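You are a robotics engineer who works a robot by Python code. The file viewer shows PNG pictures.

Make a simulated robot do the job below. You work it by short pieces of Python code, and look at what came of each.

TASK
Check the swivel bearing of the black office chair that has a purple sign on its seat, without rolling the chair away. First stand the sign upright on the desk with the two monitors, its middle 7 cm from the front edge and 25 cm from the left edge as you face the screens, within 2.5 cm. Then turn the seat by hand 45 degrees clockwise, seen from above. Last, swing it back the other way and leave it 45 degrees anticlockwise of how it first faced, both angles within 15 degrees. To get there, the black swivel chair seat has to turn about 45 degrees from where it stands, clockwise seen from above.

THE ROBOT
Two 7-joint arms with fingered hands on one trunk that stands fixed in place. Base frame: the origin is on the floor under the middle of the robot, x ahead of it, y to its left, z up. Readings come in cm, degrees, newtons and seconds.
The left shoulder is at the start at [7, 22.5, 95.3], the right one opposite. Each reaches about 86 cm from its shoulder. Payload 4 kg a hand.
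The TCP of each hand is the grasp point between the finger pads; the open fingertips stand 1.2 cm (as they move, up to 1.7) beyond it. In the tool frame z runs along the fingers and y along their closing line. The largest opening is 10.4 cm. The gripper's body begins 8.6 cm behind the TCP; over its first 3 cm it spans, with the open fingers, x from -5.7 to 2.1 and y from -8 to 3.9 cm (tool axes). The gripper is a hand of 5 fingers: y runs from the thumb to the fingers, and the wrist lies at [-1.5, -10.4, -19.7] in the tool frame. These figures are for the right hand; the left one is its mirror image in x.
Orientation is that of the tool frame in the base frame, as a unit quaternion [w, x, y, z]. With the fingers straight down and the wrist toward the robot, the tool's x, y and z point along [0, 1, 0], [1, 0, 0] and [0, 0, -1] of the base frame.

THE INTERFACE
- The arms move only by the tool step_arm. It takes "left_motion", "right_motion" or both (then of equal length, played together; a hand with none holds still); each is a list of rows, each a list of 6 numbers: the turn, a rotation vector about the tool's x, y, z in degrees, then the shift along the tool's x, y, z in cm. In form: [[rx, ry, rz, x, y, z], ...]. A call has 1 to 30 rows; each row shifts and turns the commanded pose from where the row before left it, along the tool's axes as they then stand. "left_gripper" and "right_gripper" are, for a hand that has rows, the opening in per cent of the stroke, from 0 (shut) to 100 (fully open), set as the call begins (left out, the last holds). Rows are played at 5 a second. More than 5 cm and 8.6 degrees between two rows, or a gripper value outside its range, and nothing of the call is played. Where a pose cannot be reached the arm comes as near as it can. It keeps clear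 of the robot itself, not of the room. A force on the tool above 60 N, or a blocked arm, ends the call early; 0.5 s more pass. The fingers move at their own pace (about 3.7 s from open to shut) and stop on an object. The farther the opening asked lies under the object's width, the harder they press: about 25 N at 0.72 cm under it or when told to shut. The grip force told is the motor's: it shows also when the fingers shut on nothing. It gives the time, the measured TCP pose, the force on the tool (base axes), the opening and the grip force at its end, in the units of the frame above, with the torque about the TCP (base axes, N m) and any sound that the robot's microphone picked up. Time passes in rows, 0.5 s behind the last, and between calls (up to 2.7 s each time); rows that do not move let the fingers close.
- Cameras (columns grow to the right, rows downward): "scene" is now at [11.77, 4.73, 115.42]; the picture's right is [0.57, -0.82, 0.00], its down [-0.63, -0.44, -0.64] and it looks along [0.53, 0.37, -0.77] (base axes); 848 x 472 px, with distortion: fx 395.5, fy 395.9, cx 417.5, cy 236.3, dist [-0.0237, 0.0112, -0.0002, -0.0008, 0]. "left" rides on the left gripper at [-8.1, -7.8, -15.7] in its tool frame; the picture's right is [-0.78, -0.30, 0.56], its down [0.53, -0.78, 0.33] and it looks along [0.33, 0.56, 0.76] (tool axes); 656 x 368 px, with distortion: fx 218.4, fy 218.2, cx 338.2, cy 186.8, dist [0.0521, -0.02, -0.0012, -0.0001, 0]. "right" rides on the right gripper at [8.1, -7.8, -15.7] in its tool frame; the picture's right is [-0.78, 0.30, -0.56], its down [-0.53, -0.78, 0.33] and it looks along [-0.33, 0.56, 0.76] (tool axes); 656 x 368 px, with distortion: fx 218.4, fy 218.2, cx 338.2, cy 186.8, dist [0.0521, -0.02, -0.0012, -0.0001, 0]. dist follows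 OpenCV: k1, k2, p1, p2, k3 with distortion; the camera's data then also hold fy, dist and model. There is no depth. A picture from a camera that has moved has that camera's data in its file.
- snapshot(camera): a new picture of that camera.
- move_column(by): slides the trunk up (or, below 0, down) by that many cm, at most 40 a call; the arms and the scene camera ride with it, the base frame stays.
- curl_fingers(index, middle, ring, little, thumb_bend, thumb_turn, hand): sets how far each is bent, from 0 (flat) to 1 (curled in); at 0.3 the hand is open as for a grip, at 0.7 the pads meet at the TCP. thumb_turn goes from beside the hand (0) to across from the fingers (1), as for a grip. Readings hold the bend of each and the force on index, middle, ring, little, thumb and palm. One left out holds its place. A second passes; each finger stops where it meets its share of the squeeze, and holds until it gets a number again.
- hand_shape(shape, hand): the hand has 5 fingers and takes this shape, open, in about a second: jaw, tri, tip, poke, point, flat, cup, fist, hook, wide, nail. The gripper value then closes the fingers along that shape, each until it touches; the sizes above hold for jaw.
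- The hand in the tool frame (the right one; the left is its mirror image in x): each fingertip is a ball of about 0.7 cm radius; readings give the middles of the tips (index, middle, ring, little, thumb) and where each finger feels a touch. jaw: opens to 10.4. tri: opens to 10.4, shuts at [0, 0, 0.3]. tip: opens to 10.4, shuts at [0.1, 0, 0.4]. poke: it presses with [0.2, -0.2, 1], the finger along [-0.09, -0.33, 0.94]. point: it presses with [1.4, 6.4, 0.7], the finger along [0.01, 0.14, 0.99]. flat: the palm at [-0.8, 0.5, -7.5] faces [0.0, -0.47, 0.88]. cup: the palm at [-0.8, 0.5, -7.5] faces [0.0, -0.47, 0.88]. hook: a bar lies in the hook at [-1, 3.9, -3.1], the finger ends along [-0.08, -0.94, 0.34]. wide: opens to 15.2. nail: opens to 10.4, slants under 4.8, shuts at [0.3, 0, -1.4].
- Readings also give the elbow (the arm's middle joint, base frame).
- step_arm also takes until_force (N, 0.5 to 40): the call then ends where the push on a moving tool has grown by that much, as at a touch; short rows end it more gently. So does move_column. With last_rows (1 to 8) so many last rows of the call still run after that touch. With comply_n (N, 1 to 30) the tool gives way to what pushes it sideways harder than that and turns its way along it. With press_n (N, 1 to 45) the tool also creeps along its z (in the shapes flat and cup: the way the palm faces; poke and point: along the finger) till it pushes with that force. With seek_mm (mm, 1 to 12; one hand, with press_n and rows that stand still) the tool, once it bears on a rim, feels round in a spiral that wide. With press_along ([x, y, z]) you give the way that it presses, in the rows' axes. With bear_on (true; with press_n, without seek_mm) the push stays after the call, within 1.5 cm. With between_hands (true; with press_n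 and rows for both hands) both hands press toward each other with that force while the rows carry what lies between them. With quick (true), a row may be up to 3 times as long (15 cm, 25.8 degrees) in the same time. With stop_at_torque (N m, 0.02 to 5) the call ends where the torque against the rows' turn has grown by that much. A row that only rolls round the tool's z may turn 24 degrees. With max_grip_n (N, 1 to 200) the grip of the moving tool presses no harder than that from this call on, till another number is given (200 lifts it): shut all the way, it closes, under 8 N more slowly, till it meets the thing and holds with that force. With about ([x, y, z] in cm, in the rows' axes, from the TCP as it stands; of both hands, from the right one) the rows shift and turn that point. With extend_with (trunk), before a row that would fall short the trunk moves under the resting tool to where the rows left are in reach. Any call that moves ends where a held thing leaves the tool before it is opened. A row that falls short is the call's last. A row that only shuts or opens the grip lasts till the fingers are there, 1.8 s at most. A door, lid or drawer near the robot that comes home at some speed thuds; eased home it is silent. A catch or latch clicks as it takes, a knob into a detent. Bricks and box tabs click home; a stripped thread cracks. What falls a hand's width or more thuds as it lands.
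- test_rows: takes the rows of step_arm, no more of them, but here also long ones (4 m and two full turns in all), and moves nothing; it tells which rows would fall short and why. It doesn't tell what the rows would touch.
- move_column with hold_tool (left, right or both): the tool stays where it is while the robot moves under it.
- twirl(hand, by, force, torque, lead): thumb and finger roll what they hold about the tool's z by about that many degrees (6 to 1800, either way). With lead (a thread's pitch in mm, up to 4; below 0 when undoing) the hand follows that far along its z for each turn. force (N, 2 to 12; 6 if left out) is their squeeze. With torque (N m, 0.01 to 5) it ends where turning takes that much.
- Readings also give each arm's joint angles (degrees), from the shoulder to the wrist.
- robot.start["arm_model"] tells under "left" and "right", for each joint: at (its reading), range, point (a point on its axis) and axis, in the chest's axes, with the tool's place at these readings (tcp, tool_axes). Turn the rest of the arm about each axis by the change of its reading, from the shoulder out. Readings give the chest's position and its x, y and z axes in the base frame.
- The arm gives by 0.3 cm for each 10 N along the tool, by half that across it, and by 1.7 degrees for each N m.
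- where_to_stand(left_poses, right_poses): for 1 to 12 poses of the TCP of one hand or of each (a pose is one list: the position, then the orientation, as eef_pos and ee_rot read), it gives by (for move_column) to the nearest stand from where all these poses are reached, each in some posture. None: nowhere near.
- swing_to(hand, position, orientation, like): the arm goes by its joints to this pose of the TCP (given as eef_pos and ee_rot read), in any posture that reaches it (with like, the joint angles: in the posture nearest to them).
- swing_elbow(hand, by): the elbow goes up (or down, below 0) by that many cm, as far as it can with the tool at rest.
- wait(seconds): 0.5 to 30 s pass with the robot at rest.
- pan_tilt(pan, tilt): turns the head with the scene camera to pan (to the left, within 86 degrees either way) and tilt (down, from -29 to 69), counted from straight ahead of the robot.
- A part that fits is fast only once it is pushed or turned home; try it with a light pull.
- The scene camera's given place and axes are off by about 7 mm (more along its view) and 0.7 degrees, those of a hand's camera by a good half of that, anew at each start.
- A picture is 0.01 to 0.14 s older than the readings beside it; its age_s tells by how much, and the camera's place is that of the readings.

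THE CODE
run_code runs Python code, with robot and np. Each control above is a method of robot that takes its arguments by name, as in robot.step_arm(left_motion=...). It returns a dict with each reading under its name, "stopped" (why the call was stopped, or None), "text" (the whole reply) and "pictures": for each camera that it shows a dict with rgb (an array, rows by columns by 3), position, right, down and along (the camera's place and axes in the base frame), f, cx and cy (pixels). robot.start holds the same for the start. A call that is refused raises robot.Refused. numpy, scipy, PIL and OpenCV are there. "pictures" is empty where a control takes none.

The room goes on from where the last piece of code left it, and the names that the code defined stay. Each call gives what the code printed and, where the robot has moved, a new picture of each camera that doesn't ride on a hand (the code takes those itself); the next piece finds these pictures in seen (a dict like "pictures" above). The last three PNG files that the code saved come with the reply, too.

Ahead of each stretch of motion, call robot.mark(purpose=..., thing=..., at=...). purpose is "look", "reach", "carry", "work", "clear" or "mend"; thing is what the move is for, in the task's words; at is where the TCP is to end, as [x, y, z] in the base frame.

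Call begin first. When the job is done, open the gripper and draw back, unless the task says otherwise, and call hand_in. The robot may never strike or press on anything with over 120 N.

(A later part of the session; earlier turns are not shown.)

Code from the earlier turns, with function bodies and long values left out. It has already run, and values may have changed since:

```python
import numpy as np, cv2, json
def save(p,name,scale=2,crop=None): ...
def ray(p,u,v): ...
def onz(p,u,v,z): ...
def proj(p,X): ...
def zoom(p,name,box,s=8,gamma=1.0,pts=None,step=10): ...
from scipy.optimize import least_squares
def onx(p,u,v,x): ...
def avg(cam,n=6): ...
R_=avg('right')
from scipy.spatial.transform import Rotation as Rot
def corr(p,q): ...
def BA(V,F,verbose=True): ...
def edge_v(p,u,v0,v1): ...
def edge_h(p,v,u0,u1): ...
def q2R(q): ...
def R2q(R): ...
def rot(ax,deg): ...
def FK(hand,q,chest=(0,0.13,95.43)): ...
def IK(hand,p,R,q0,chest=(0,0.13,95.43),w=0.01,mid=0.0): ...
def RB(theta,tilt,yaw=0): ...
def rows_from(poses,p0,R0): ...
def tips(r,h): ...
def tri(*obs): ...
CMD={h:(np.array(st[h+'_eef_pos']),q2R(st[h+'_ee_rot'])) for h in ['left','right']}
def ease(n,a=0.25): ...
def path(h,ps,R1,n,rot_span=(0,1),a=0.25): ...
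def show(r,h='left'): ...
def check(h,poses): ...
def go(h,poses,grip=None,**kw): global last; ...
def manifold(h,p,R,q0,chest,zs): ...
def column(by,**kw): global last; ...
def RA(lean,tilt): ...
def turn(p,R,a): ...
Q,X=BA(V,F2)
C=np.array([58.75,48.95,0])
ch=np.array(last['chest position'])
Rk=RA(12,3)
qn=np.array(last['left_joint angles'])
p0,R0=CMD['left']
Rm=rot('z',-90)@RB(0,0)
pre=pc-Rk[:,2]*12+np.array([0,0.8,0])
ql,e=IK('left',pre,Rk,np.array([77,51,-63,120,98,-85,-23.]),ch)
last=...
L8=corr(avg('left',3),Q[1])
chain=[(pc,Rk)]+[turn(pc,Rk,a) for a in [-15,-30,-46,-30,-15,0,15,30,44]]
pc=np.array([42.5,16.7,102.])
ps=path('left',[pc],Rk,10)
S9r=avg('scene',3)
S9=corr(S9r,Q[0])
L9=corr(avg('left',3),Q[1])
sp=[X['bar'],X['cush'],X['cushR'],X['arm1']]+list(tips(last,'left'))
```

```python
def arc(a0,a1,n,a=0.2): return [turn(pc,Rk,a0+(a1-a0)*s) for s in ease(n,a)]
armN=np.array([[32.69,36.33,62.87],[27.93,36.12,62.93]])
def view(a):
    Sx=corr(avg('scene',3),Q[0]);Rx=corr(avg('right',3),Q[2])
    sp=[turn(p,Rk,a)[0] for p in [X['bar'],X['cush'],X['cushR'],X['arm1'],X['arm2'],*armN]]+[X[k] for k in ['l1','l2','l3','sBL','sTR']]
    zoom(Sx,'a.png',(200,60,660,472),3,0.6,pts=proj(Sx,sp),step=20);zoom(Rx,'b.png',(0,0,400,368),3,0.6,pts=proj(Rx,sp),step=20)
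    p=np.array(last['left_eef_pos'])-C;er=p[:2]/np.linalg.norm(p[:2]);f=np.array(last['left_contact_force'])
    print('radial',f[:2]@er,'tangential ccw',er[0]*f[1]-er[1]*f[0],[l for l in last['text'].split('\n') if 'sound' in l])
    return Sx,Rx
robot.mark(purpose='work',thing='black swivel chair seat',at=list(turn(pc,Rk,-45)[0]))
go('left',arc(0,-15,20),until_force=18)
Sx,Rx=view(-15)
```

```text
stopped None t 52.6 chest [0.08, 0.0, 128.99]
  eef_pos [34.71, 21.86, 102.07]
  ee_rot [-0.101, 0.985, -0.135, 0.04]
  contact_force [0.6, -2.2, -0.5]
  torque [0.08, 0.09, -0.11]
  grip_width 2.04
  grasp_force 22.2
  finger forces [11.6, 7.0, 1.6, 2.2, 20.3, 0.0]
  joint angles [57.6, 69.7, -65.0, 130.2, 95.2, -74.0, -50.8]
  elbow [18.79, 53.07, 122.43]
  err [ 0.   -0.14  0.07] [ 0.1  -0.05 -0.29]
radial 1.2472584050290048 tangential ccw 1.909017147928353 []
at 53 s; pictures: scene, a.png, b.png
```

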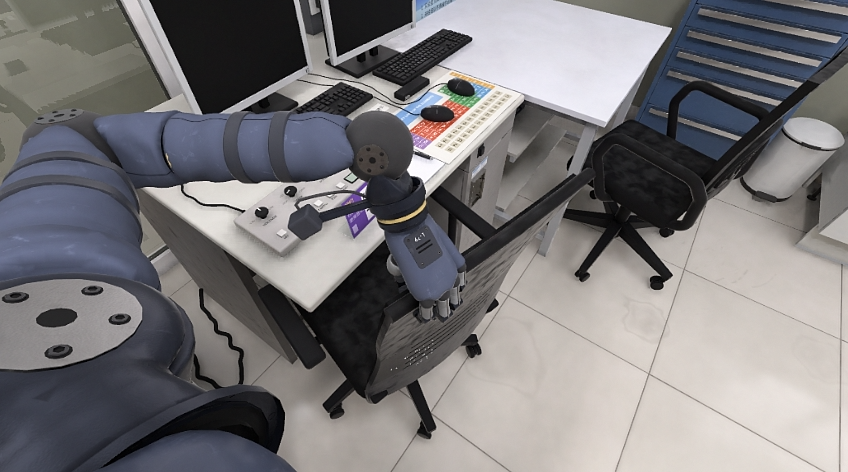

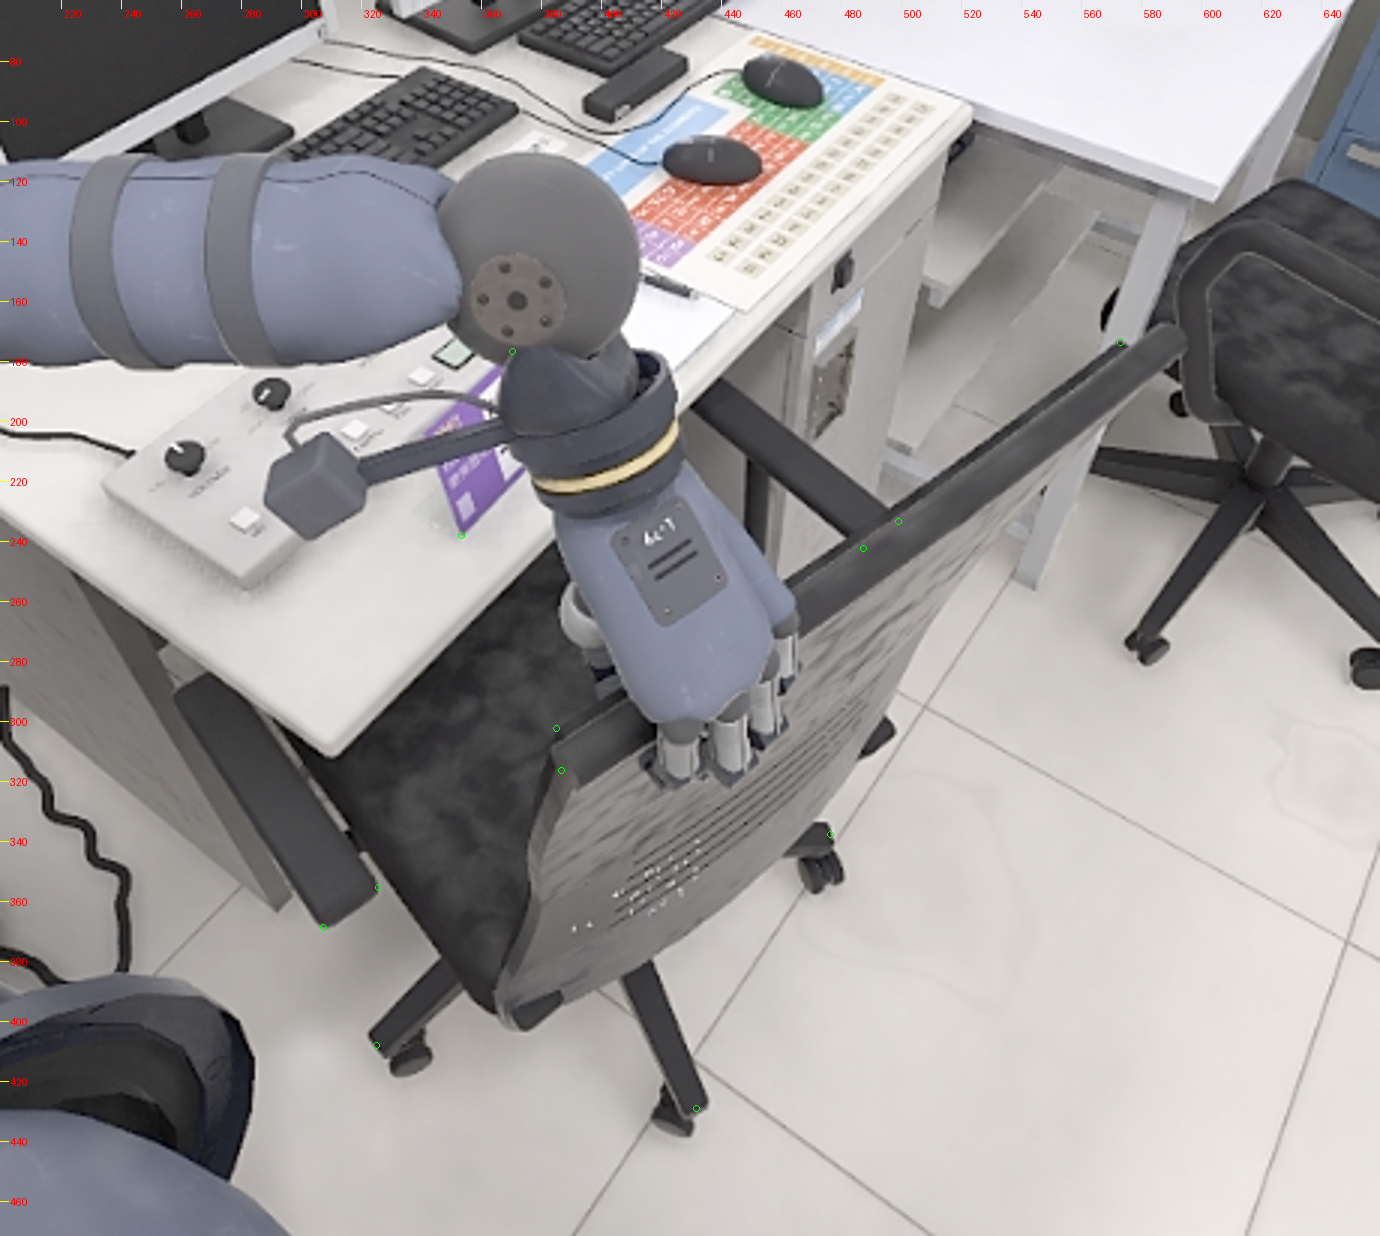

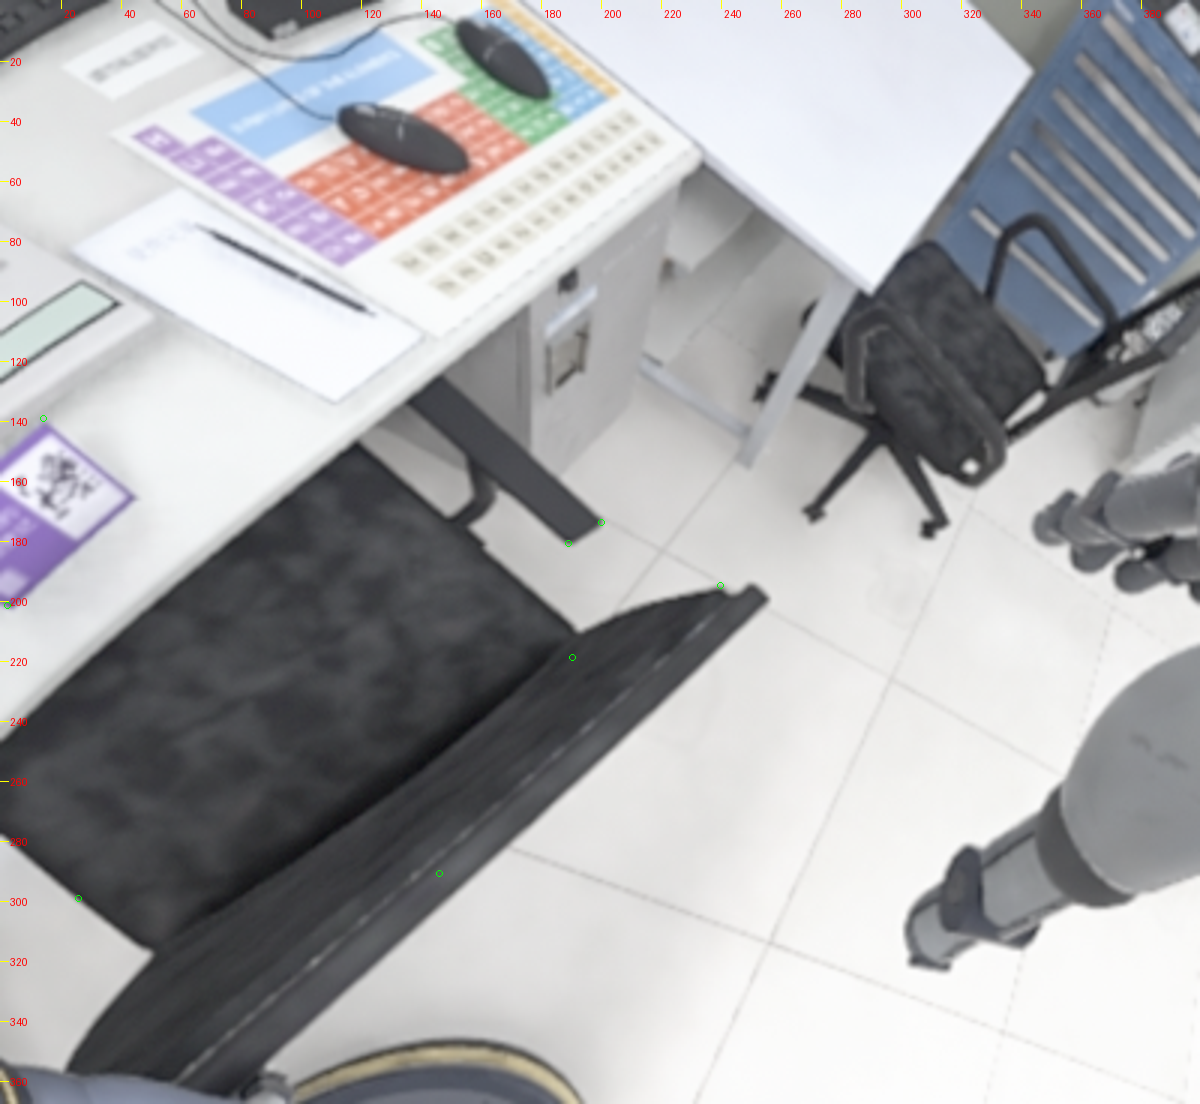

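```python
ps=arc(-15,-45,28,0.15)
if check('left',ps):
    go('left',ps,until_force=14)
Sx,Rx=view(-45)
Lx=corr(avg('left',3),Q[1]);zoom(Lx,'c.png',(0,0,656,368),2,0.55,step=40)
```

```text
max 1.3 0.8
every row is in reach
left fingertips at the last pose, as now bent (base frame): [[23.0, 36.8, 101.3], [24.0, 35.6, 101.3], [25.0, 34.4, 101.8], [25.8, 33.2, 103.0], [25.9, 39.0, 102.2]]
stopped None t 61.2 chest [0.06, 0.01, 128.98]
  eef_pos [24.31, 37.58, 102.05]
  ee_rot [-0.086, 0.917, -0.385, 0.059]
  contact_force [-2.0, -2.0, -0.5]
  torque [0.1, -0.04, -0.12]
  grip_width 2.06
  grasp_force 22.1
  finger forces [11.5, 7.5, 2.2, 2.2, 20.0, 0.0]
  joint angles [50.0, 103.5, -67.4, 132.1, 110.8, -77.6, -112.0]
  elbow [3.02, 55.05, 133.45]
  err [-0.15 -0.06  0.05] [ 0.18  0.57 -0.19]
radial 2.5261721153246 tangential ccw 1.2721849094201811 []
at 61 s; pictures: scene, a.png, b.png, c.png
```

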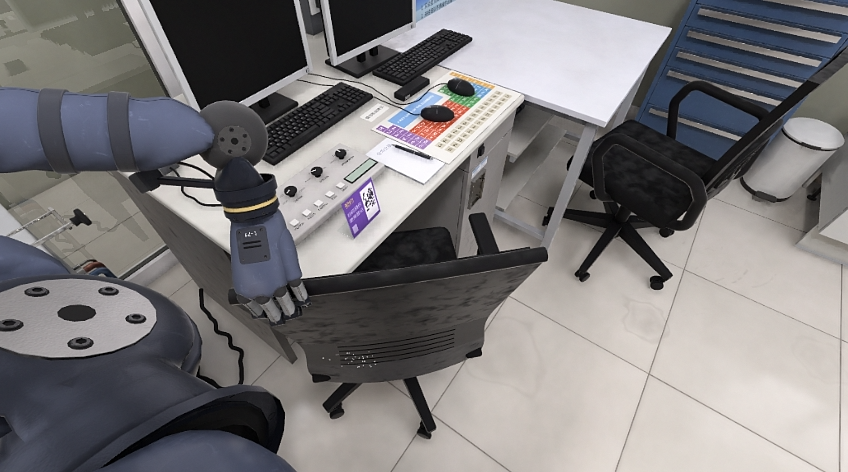

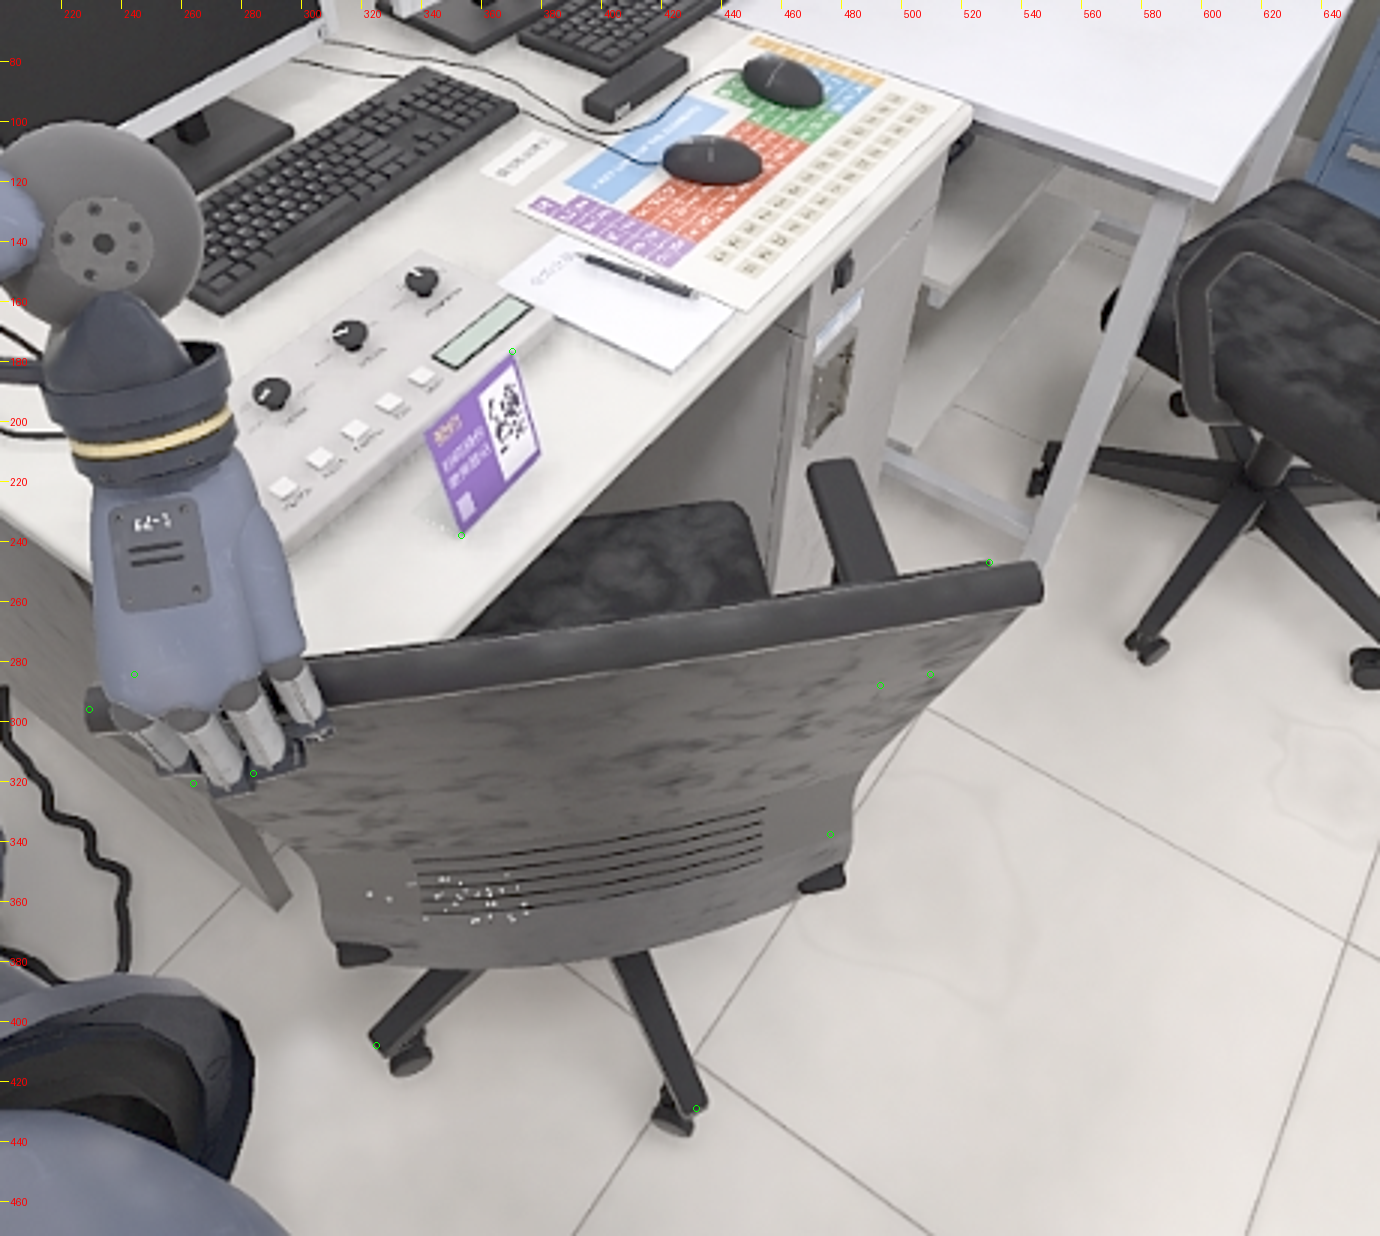

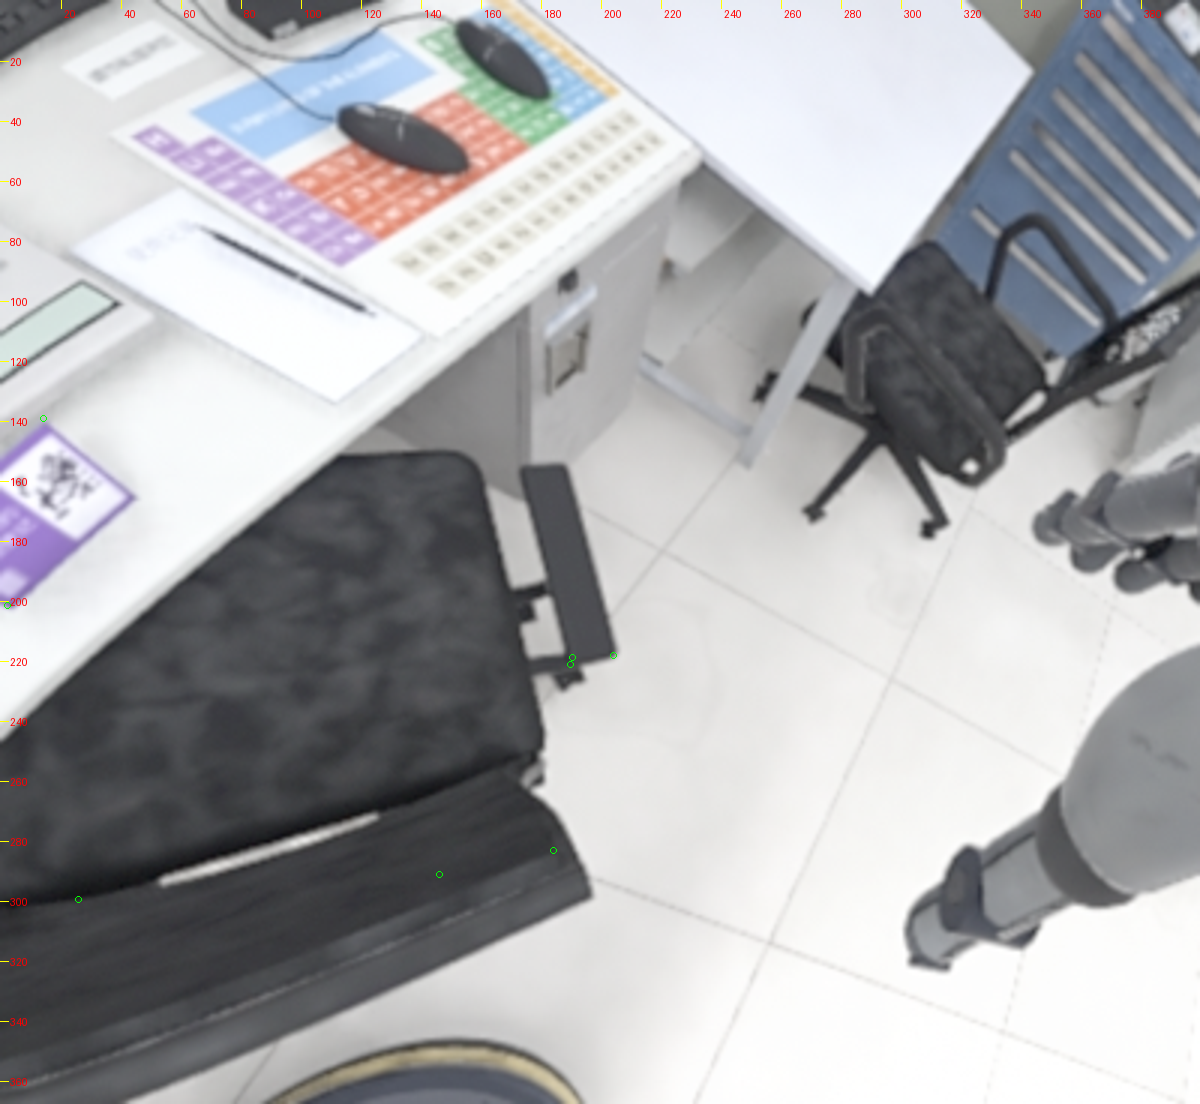

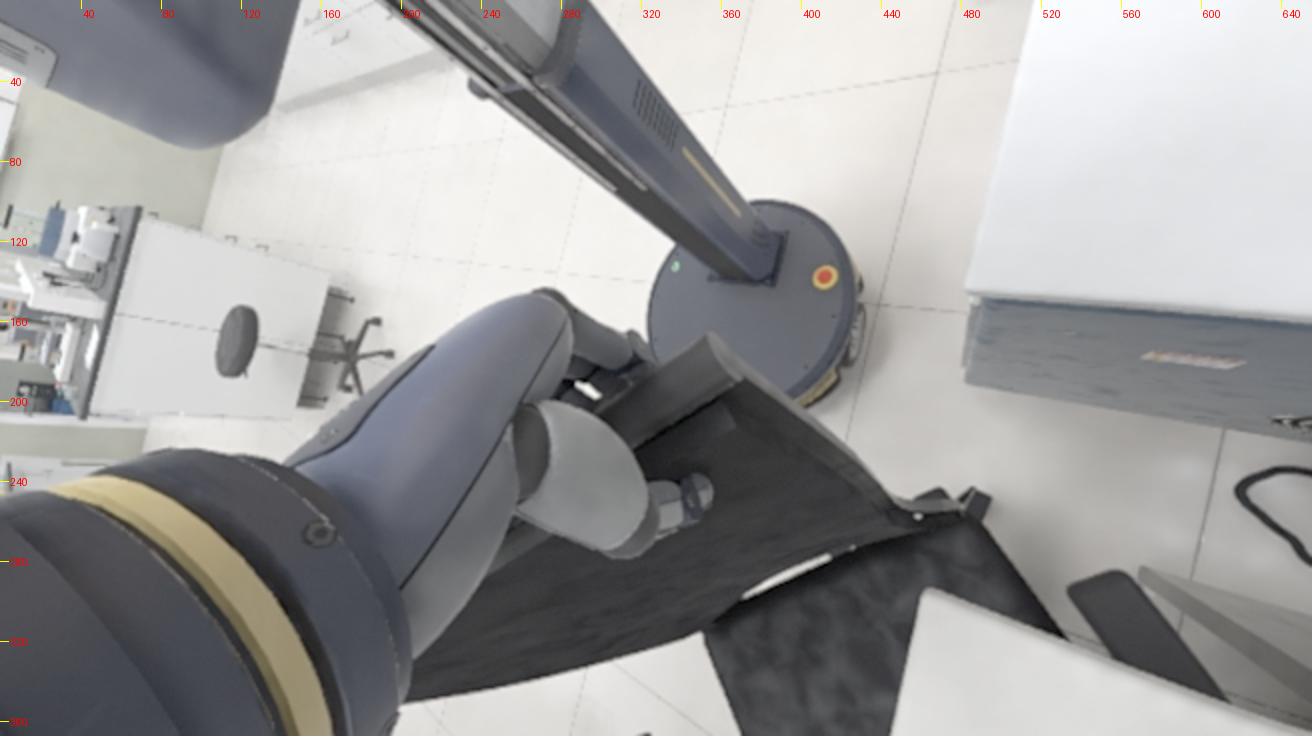

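```python
robot.mark(purpose='work',thing='black swivel chair seat',at=list(turn(pc,Rk,44)[0]))
robot.wait(seconds=1)
ps=arc(-45,36,30,0.2)
if check('left',ps):
    go('left',ps)
Sx,Rx=view(36)
Lx=corr(avg('left',3),Q[1]);zoom(Lx,'c.png',(0,0,656,368),2,0.55,step=40)
```

```text
max 3.4 2.1
every row is in reach
left fingertips at the last pose, as now bent (base frame): [[64.9, 11.7, 101.3], [66.4, 12.7, 101.3], [67.8, 13.4, 101.8], [69.1, 14.0, 103.0], [63.3, 15.0, 102.2]]
stopped None t 68.5 chest [-0.01, -0.1, 128.89]
  eef_pos [64.5, 13.24, 102.08]
  ee_rot [-0.11, 0.947, 0.301, -0.008]
  contact_force [-0.2, -4.1, -0.3]
  torque [0.04, 0.12, -0.18]
  grip_width 2.11
  grasp_force 22.4
  finger forces [11.5, 6.7, 2.5, 2.9, 20.5, 0.1]
  joint angles [72.3, 27.3, -67.8, 69.9, 74.9, -72.7, -17.8]
  elbow [35.81, 35.82, 120.51]
  err [-0.06 -0.07  0.08] [ 0.25  0.18 -0.41]
radial 4.016066565886096 tangential ccw -0.8492404479132265 []
at 68 s; pictures: scene, a.png, b.png, c.png
```

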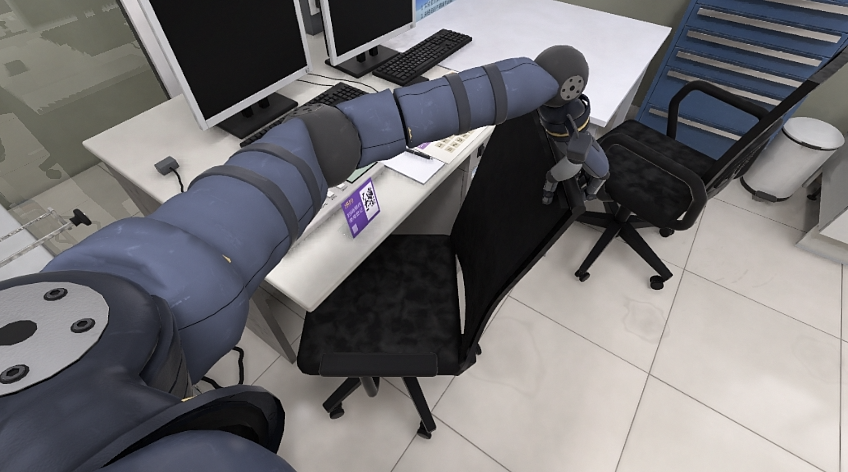

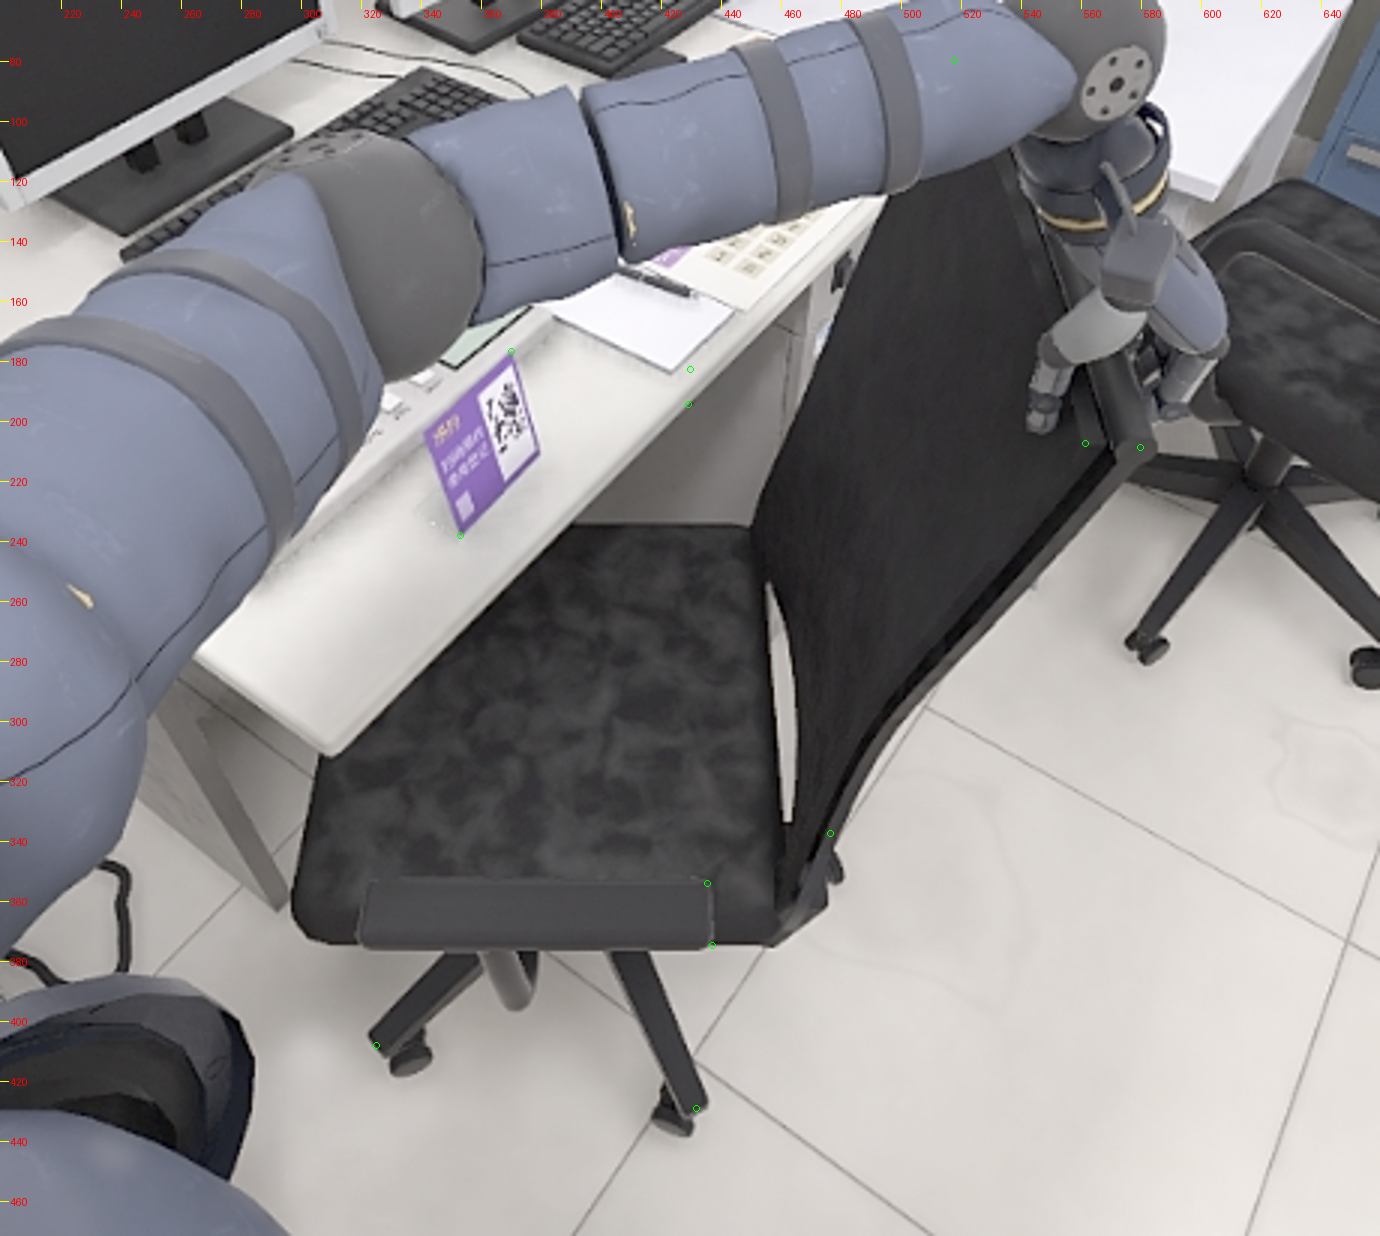

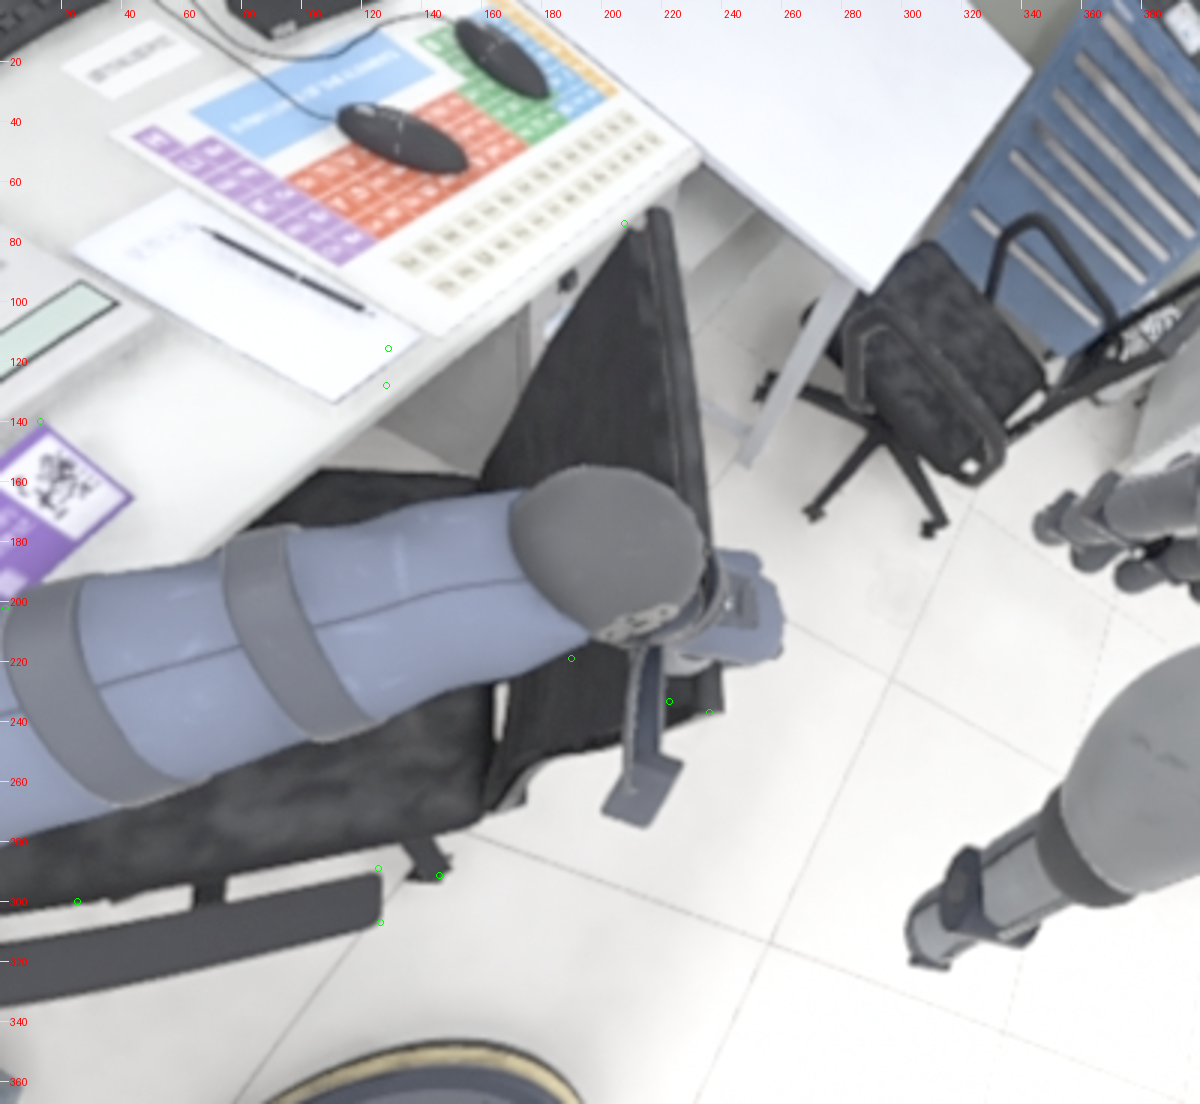

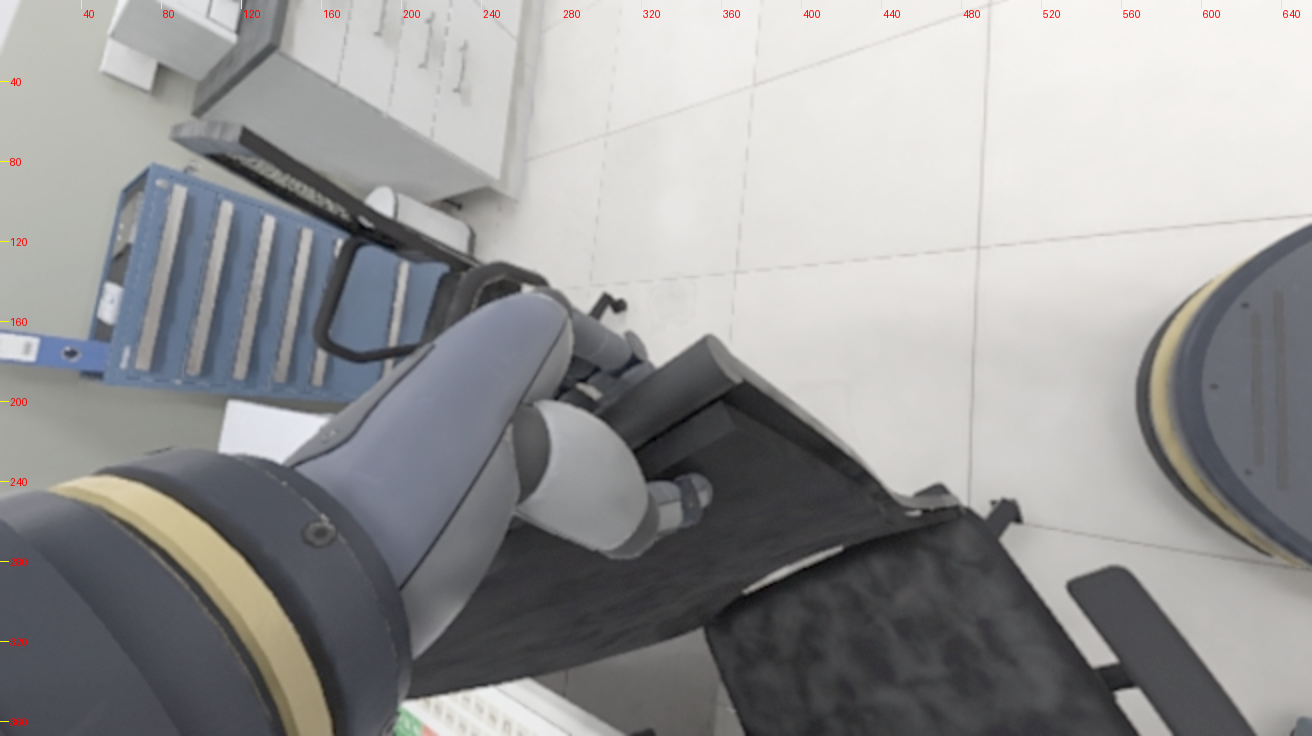

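```python
es=[(edge_h(Sx,v,int(u)-5,int(u)+6),v) for v in range(130,232,4) for u in [np.interp(v,[125,155,183,212,234],[495,482,471,460,450])]]
er=[(edge_h(Rx,v,int(u)-4,int(u)+5),v) for v in range(80,156,2) for u in [np.interp(v,[75,112,138,158],[210,183,170,160])]]
for a in es[::2]:
    best=min((tri((Sx,*a),(Rx,*b)) for b in er),key=lambda t:t[1][0])
    p=best[0];print(p,best[1],'y at 45:',turn(p,Rk,45-35.6)[0][1].round(1))
```

```text
[84.62 35.53 95.48] [0.0, 0.0] y at 45: 39.9
[83.48 35.62 93.9 ] [0.04, 0.04] y at 45: 39.8
[ 70.92  30.68 101.43] [0.12, 0.12] y at 45: 32.9
[72.13 31.73 98.22] [0.19, 0.19] y at 45: 34.1
[72.59 32.26 95.66] [0.08, 0.08] y at 45: 34.7
[73.95 33.37 92.03] [0.08, 0.08] y at 45: 36.1
[75.45 34.62 87.99] [0.11, 0.11] y at 45: 37.5
[77.08 35.87 83.67] [0.05, 0.05] y at 45: 39.0
[78.91 37.37 78.76] [0.06, 0.06] y at 45: 40.8
[82.25 39.69 71.87] [0.08, 0.08] y at 45: 43.7
[84.72 41.74 65.39] [0.14, 0.14] y at 45: 46.1
[85.89 43.16 60.04] [0.16, 0.16] y at 45: 47.7
[88.87 45.58 52.09] [0.17, 0.17] y at 45: 50.5
at 68 s; pictures: none, as the robot has not moved
```

```python
def cam_turn(p,a):
    o=dict(p);M=rot('z',a);o['position']=C+M@(p['position']-C)
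    for k in ['right','down','along']: o[k]=M@p[k]
    return o
Sl=cam_turn(Sx,-35.6);Rc=corr(R_,Q[2])
e0=[(np.interp(v,[44.5,77,104,135,158],[306,270,240,210,193]),v) for v in np.arange(45,158,1.)]
for a in es[::2]:
    best=min((tri((Sl,*a),(Rc,*b)) for b in e0),key=lambda t:t[1][0])
    p=best[0];print(p,best[1],'y at 43/45:',turn(p,Rk,43)[0][1].round(1),turn(p,Rk,45)[0][1].round(1))
```

```text
[79.37 21.32 90.36] [0.01, 0.01] y at 43/45: 42.8 44.0
[79.48 21.96 87.9 ] [0.02, 0.02] y at 43/45: 43.4 44.5
[79.58 22.68 85.32] [0.0, 0.0] y at 43/45: 43.9 45.1
[79.75 23.34 82.57] [0.02, 0.02] y at 43/45: 44.5 45.7
[78.79 23.78 80.67] [0.01, 0.01] y at 43/45: 44.2 45.3
[78.51 24.38 78.12] [0.02, 0.02] y at 43/45: 44.5 45.6
[78.64 25.04 75.17] [0.01, 0.01] y at 43/45: 45.0 46.1
[78.01 25.61 72.75] [0.01, 0.01] y at 43/45: 45.0 46.1
[78.19 26.23 69.48] [0.01, 0.01] y at 43/45: 45.6 46.6
[78.37 26.87 66.04] [0.02, 0.02] y at 43/45: 46.2 47.2
[78.96 27.61 62.05] [0.01, 0.01] y at 43/45: 47.1 48.2
[79.42 28.33 58.03] [0.02, 0.02] y at 43/45: 48.0 49.0
[79.78 29.07 53.9 ] [0.05, 0.05] y at 43/45: 48.8 49.8
at 68 s; pictures: none, as the robot has not moved
```

```python
ps=arc(36,44,12,0.25)
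if check('left',ps):
    go('left',ps,until_force=7)
Sx,Rx=view(44)
```

```text
max 0.9 0.6
every row is in reach
left fingertips at the last pose, as now bent (base frame): [[70.1, 13.0, 101.3], [71.3, 14.0, 101.3], [72.6, 15.0, 101.8], [73.8, 15.8, 103.0], [68.0, 16.0, 102.2]]
stopped None t 71.4 chest [-0.01, -0.06, 128.89]
  eef_pos [69.35, 14.21, 102.04]
  ee_rot [-0.108, 0.924, 0.365, -0.018]
  contact_force [0.8, -3.9, -0.1]
  torque [0.04, 0.14, -0.23]
  grip_width 2.06
  grasp_force 21.9
  finger forces [11.4, 6.0, 2.4, 3.7, 20.5, 0.0]
  joint angles [74.9, 20.6, -66.8, 53.4, 73.6, -71.1, -19.6]
  elbow [37.65, 32.31, 121.42]
  err [-0.11 -0.25  0.04] [-0.01  0.43 -0.53]
radial 3.963693585605023 tangential ccw -0.3730055756065789 []
at 71 s; pictures: scene, a.png, b.png
```

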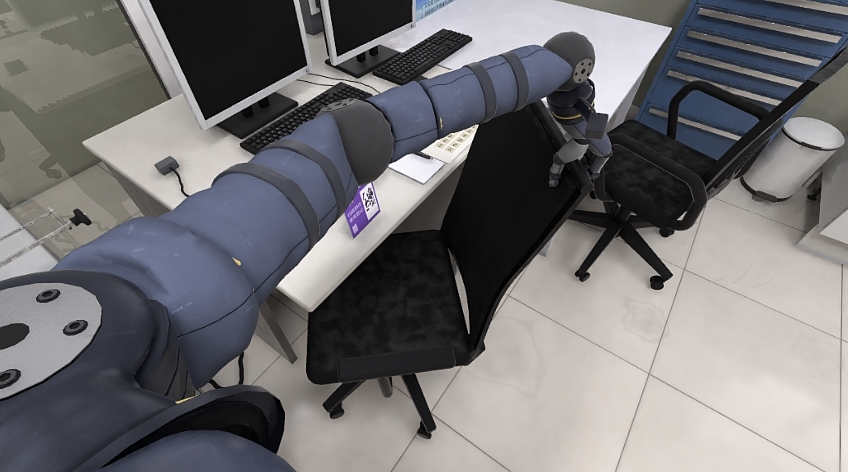

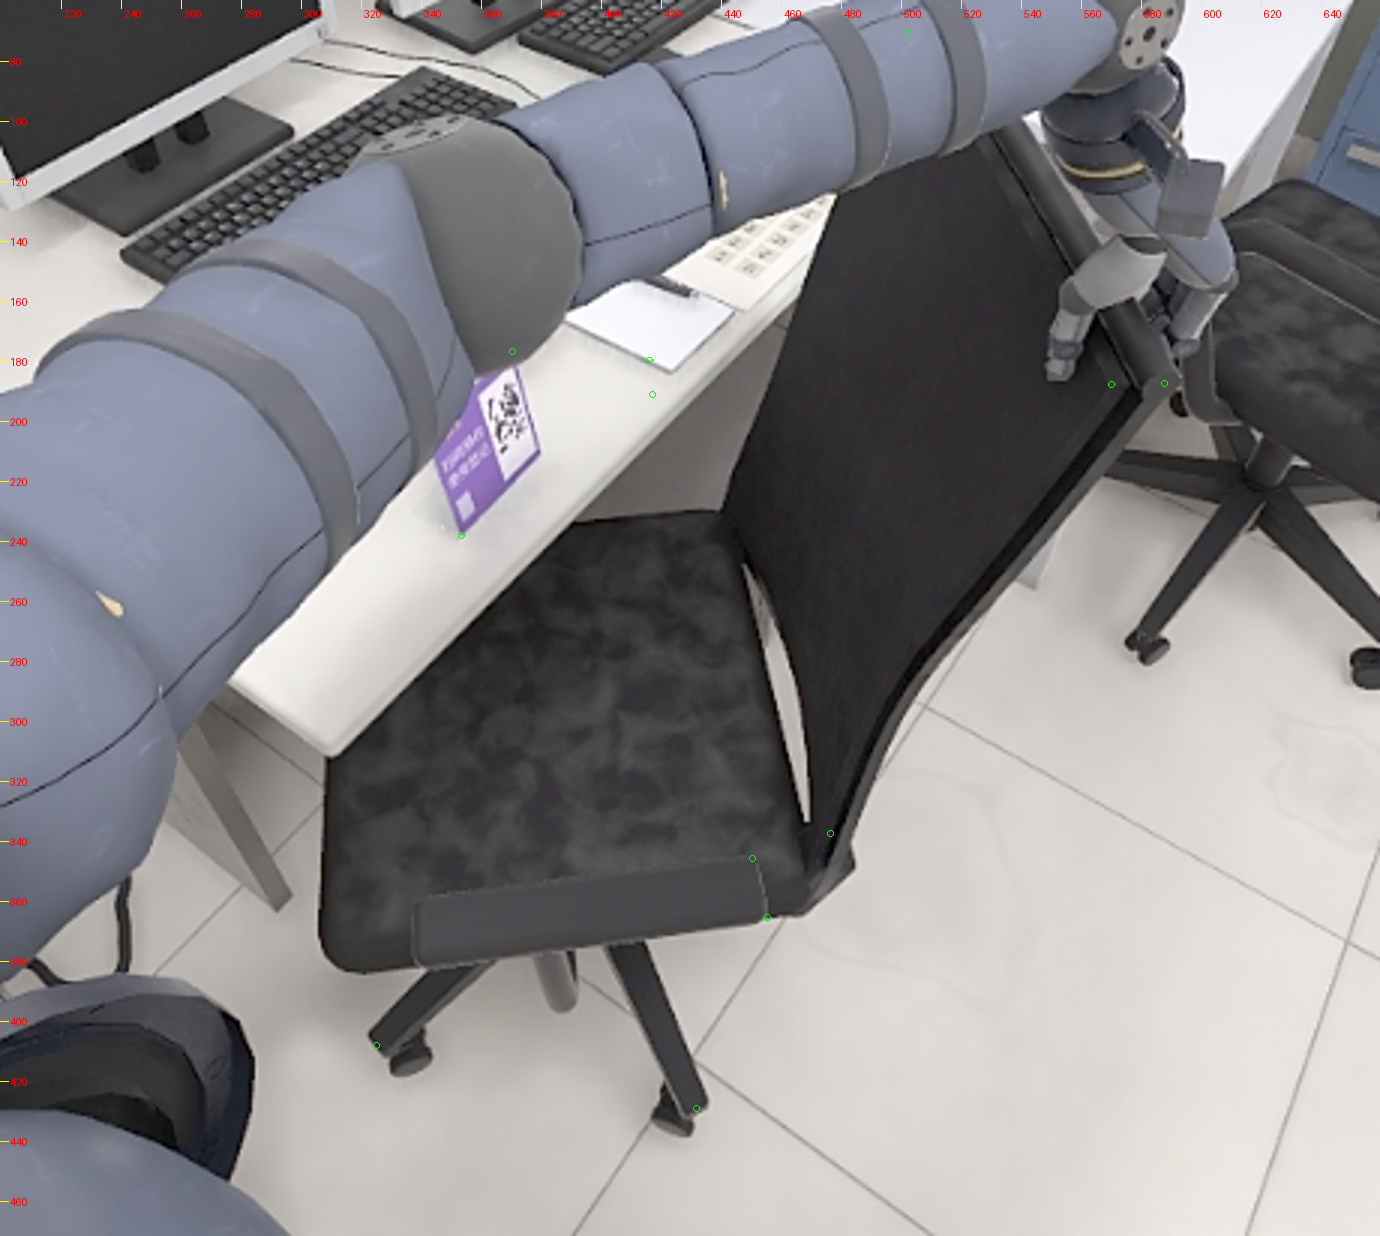

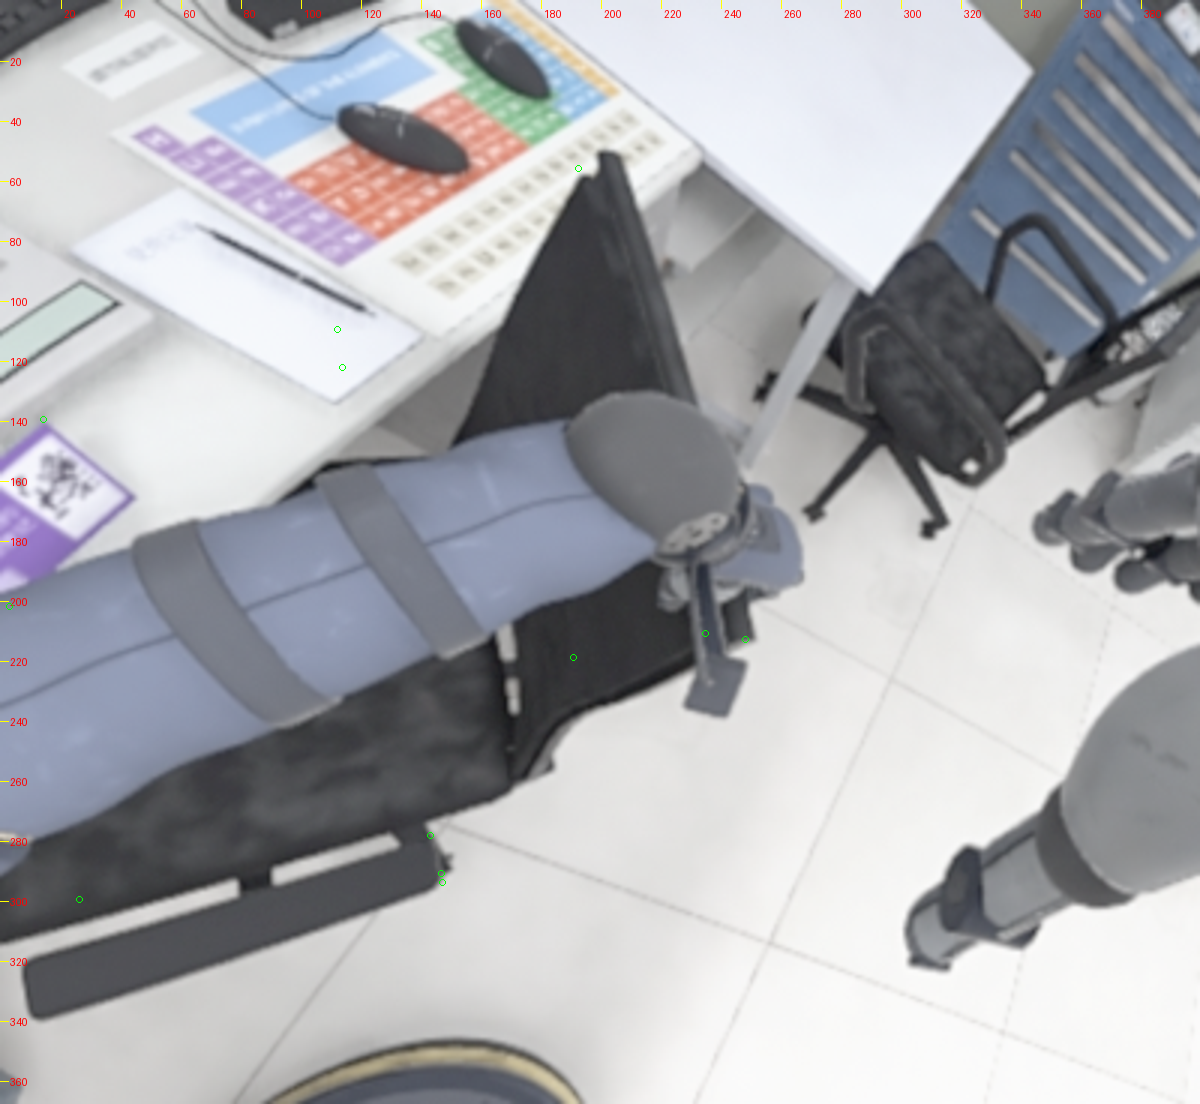

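```python
p0,R0=CMD['left'];up=-R0[:,2]
pe=np.array([52,27,114.])
ps=[CMD['left']]*7+path('left',[p0+up*3+[0,0,2],p0+[-1.2,1.0,10],p0+[-8,6,12],pe],R0,21)
print(np.array([p for p,_ in ps[7:]]))
if check('left',ps):
    robot.mark(purpose='clear',thing='black swivel chair seat',at=list(pe))
    go('left',ps,grip=100)
Sx,Rx=view(43.5)
```

```text
[[ 69.49  14.43 102.18]
 [ 69.55  14.32 102.72]
 [ 69.66  14.15 103.63]
 [ 69.77  13.97 104.91]
 [ 69.8   13.89 106.58]
 [ 69.6   14.12 108.57]
 [ 69.11  14.66 110.45]
 [ 68.27  15.45 111.99]
 [ 67.09  16.43 113.02]
 [ 65.63  17.52 113.62]
 [ 63.99  18.7  113.9 ]
 [ 62.27  19.9  113.99]
 [ 60.56  21.09 114.01]
 [ 58.9   22.24 114.02]
 [ 57.28  23.36 114.02]
 [ 55.7   24.45 114.02]
 [ 54.36  25.37 114.01]
 [ 53.32  26.09 114.01]
 [ 52.59  26.59 114.  ]
 [ 52.15  26.9  114.  ]
 [ 52.    27.   114.  ]]
max 0.0 2.1
every row is in reach
left fingertips at the last pose, as now bent (base frame): [[52.5, 25.4, 113.3], [53.9, 26.6, 113.4], [55.1, 27.5, 113.8], [56.4, 28.4, 115.1], [50.5, 28.5, 114.2]]
stopped None t 78.8 chest [-0.06, 0.04, 128.81]
  eef_pos [51.8, 26.98, 114.1]
  ee_rot [-0.108, 0.922, 0.371, -0.015]
  contact_force [-1.0, 0.1, 0.2]
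  torque [0.0, 0.02, -0.01]
  grip_width 10.28
  grasp_force 0.1
  finger forces [0.0, 0.0, 0.1, 0.1, 0.0, 0.0]
  joint angles [75.4, 59.2, -58.8, 104.3, 86.1, -84.8, -4.6]
  elbow [25.14, 49.92, 125.29]
  err [-0.2  -0.02  0.1 ] [0.16 0.05 0.15]
radial 0.20626585544037473 tangential ccw -0.983592597003175 []
at 79 s; pictures: scene, a.png, b.png
```

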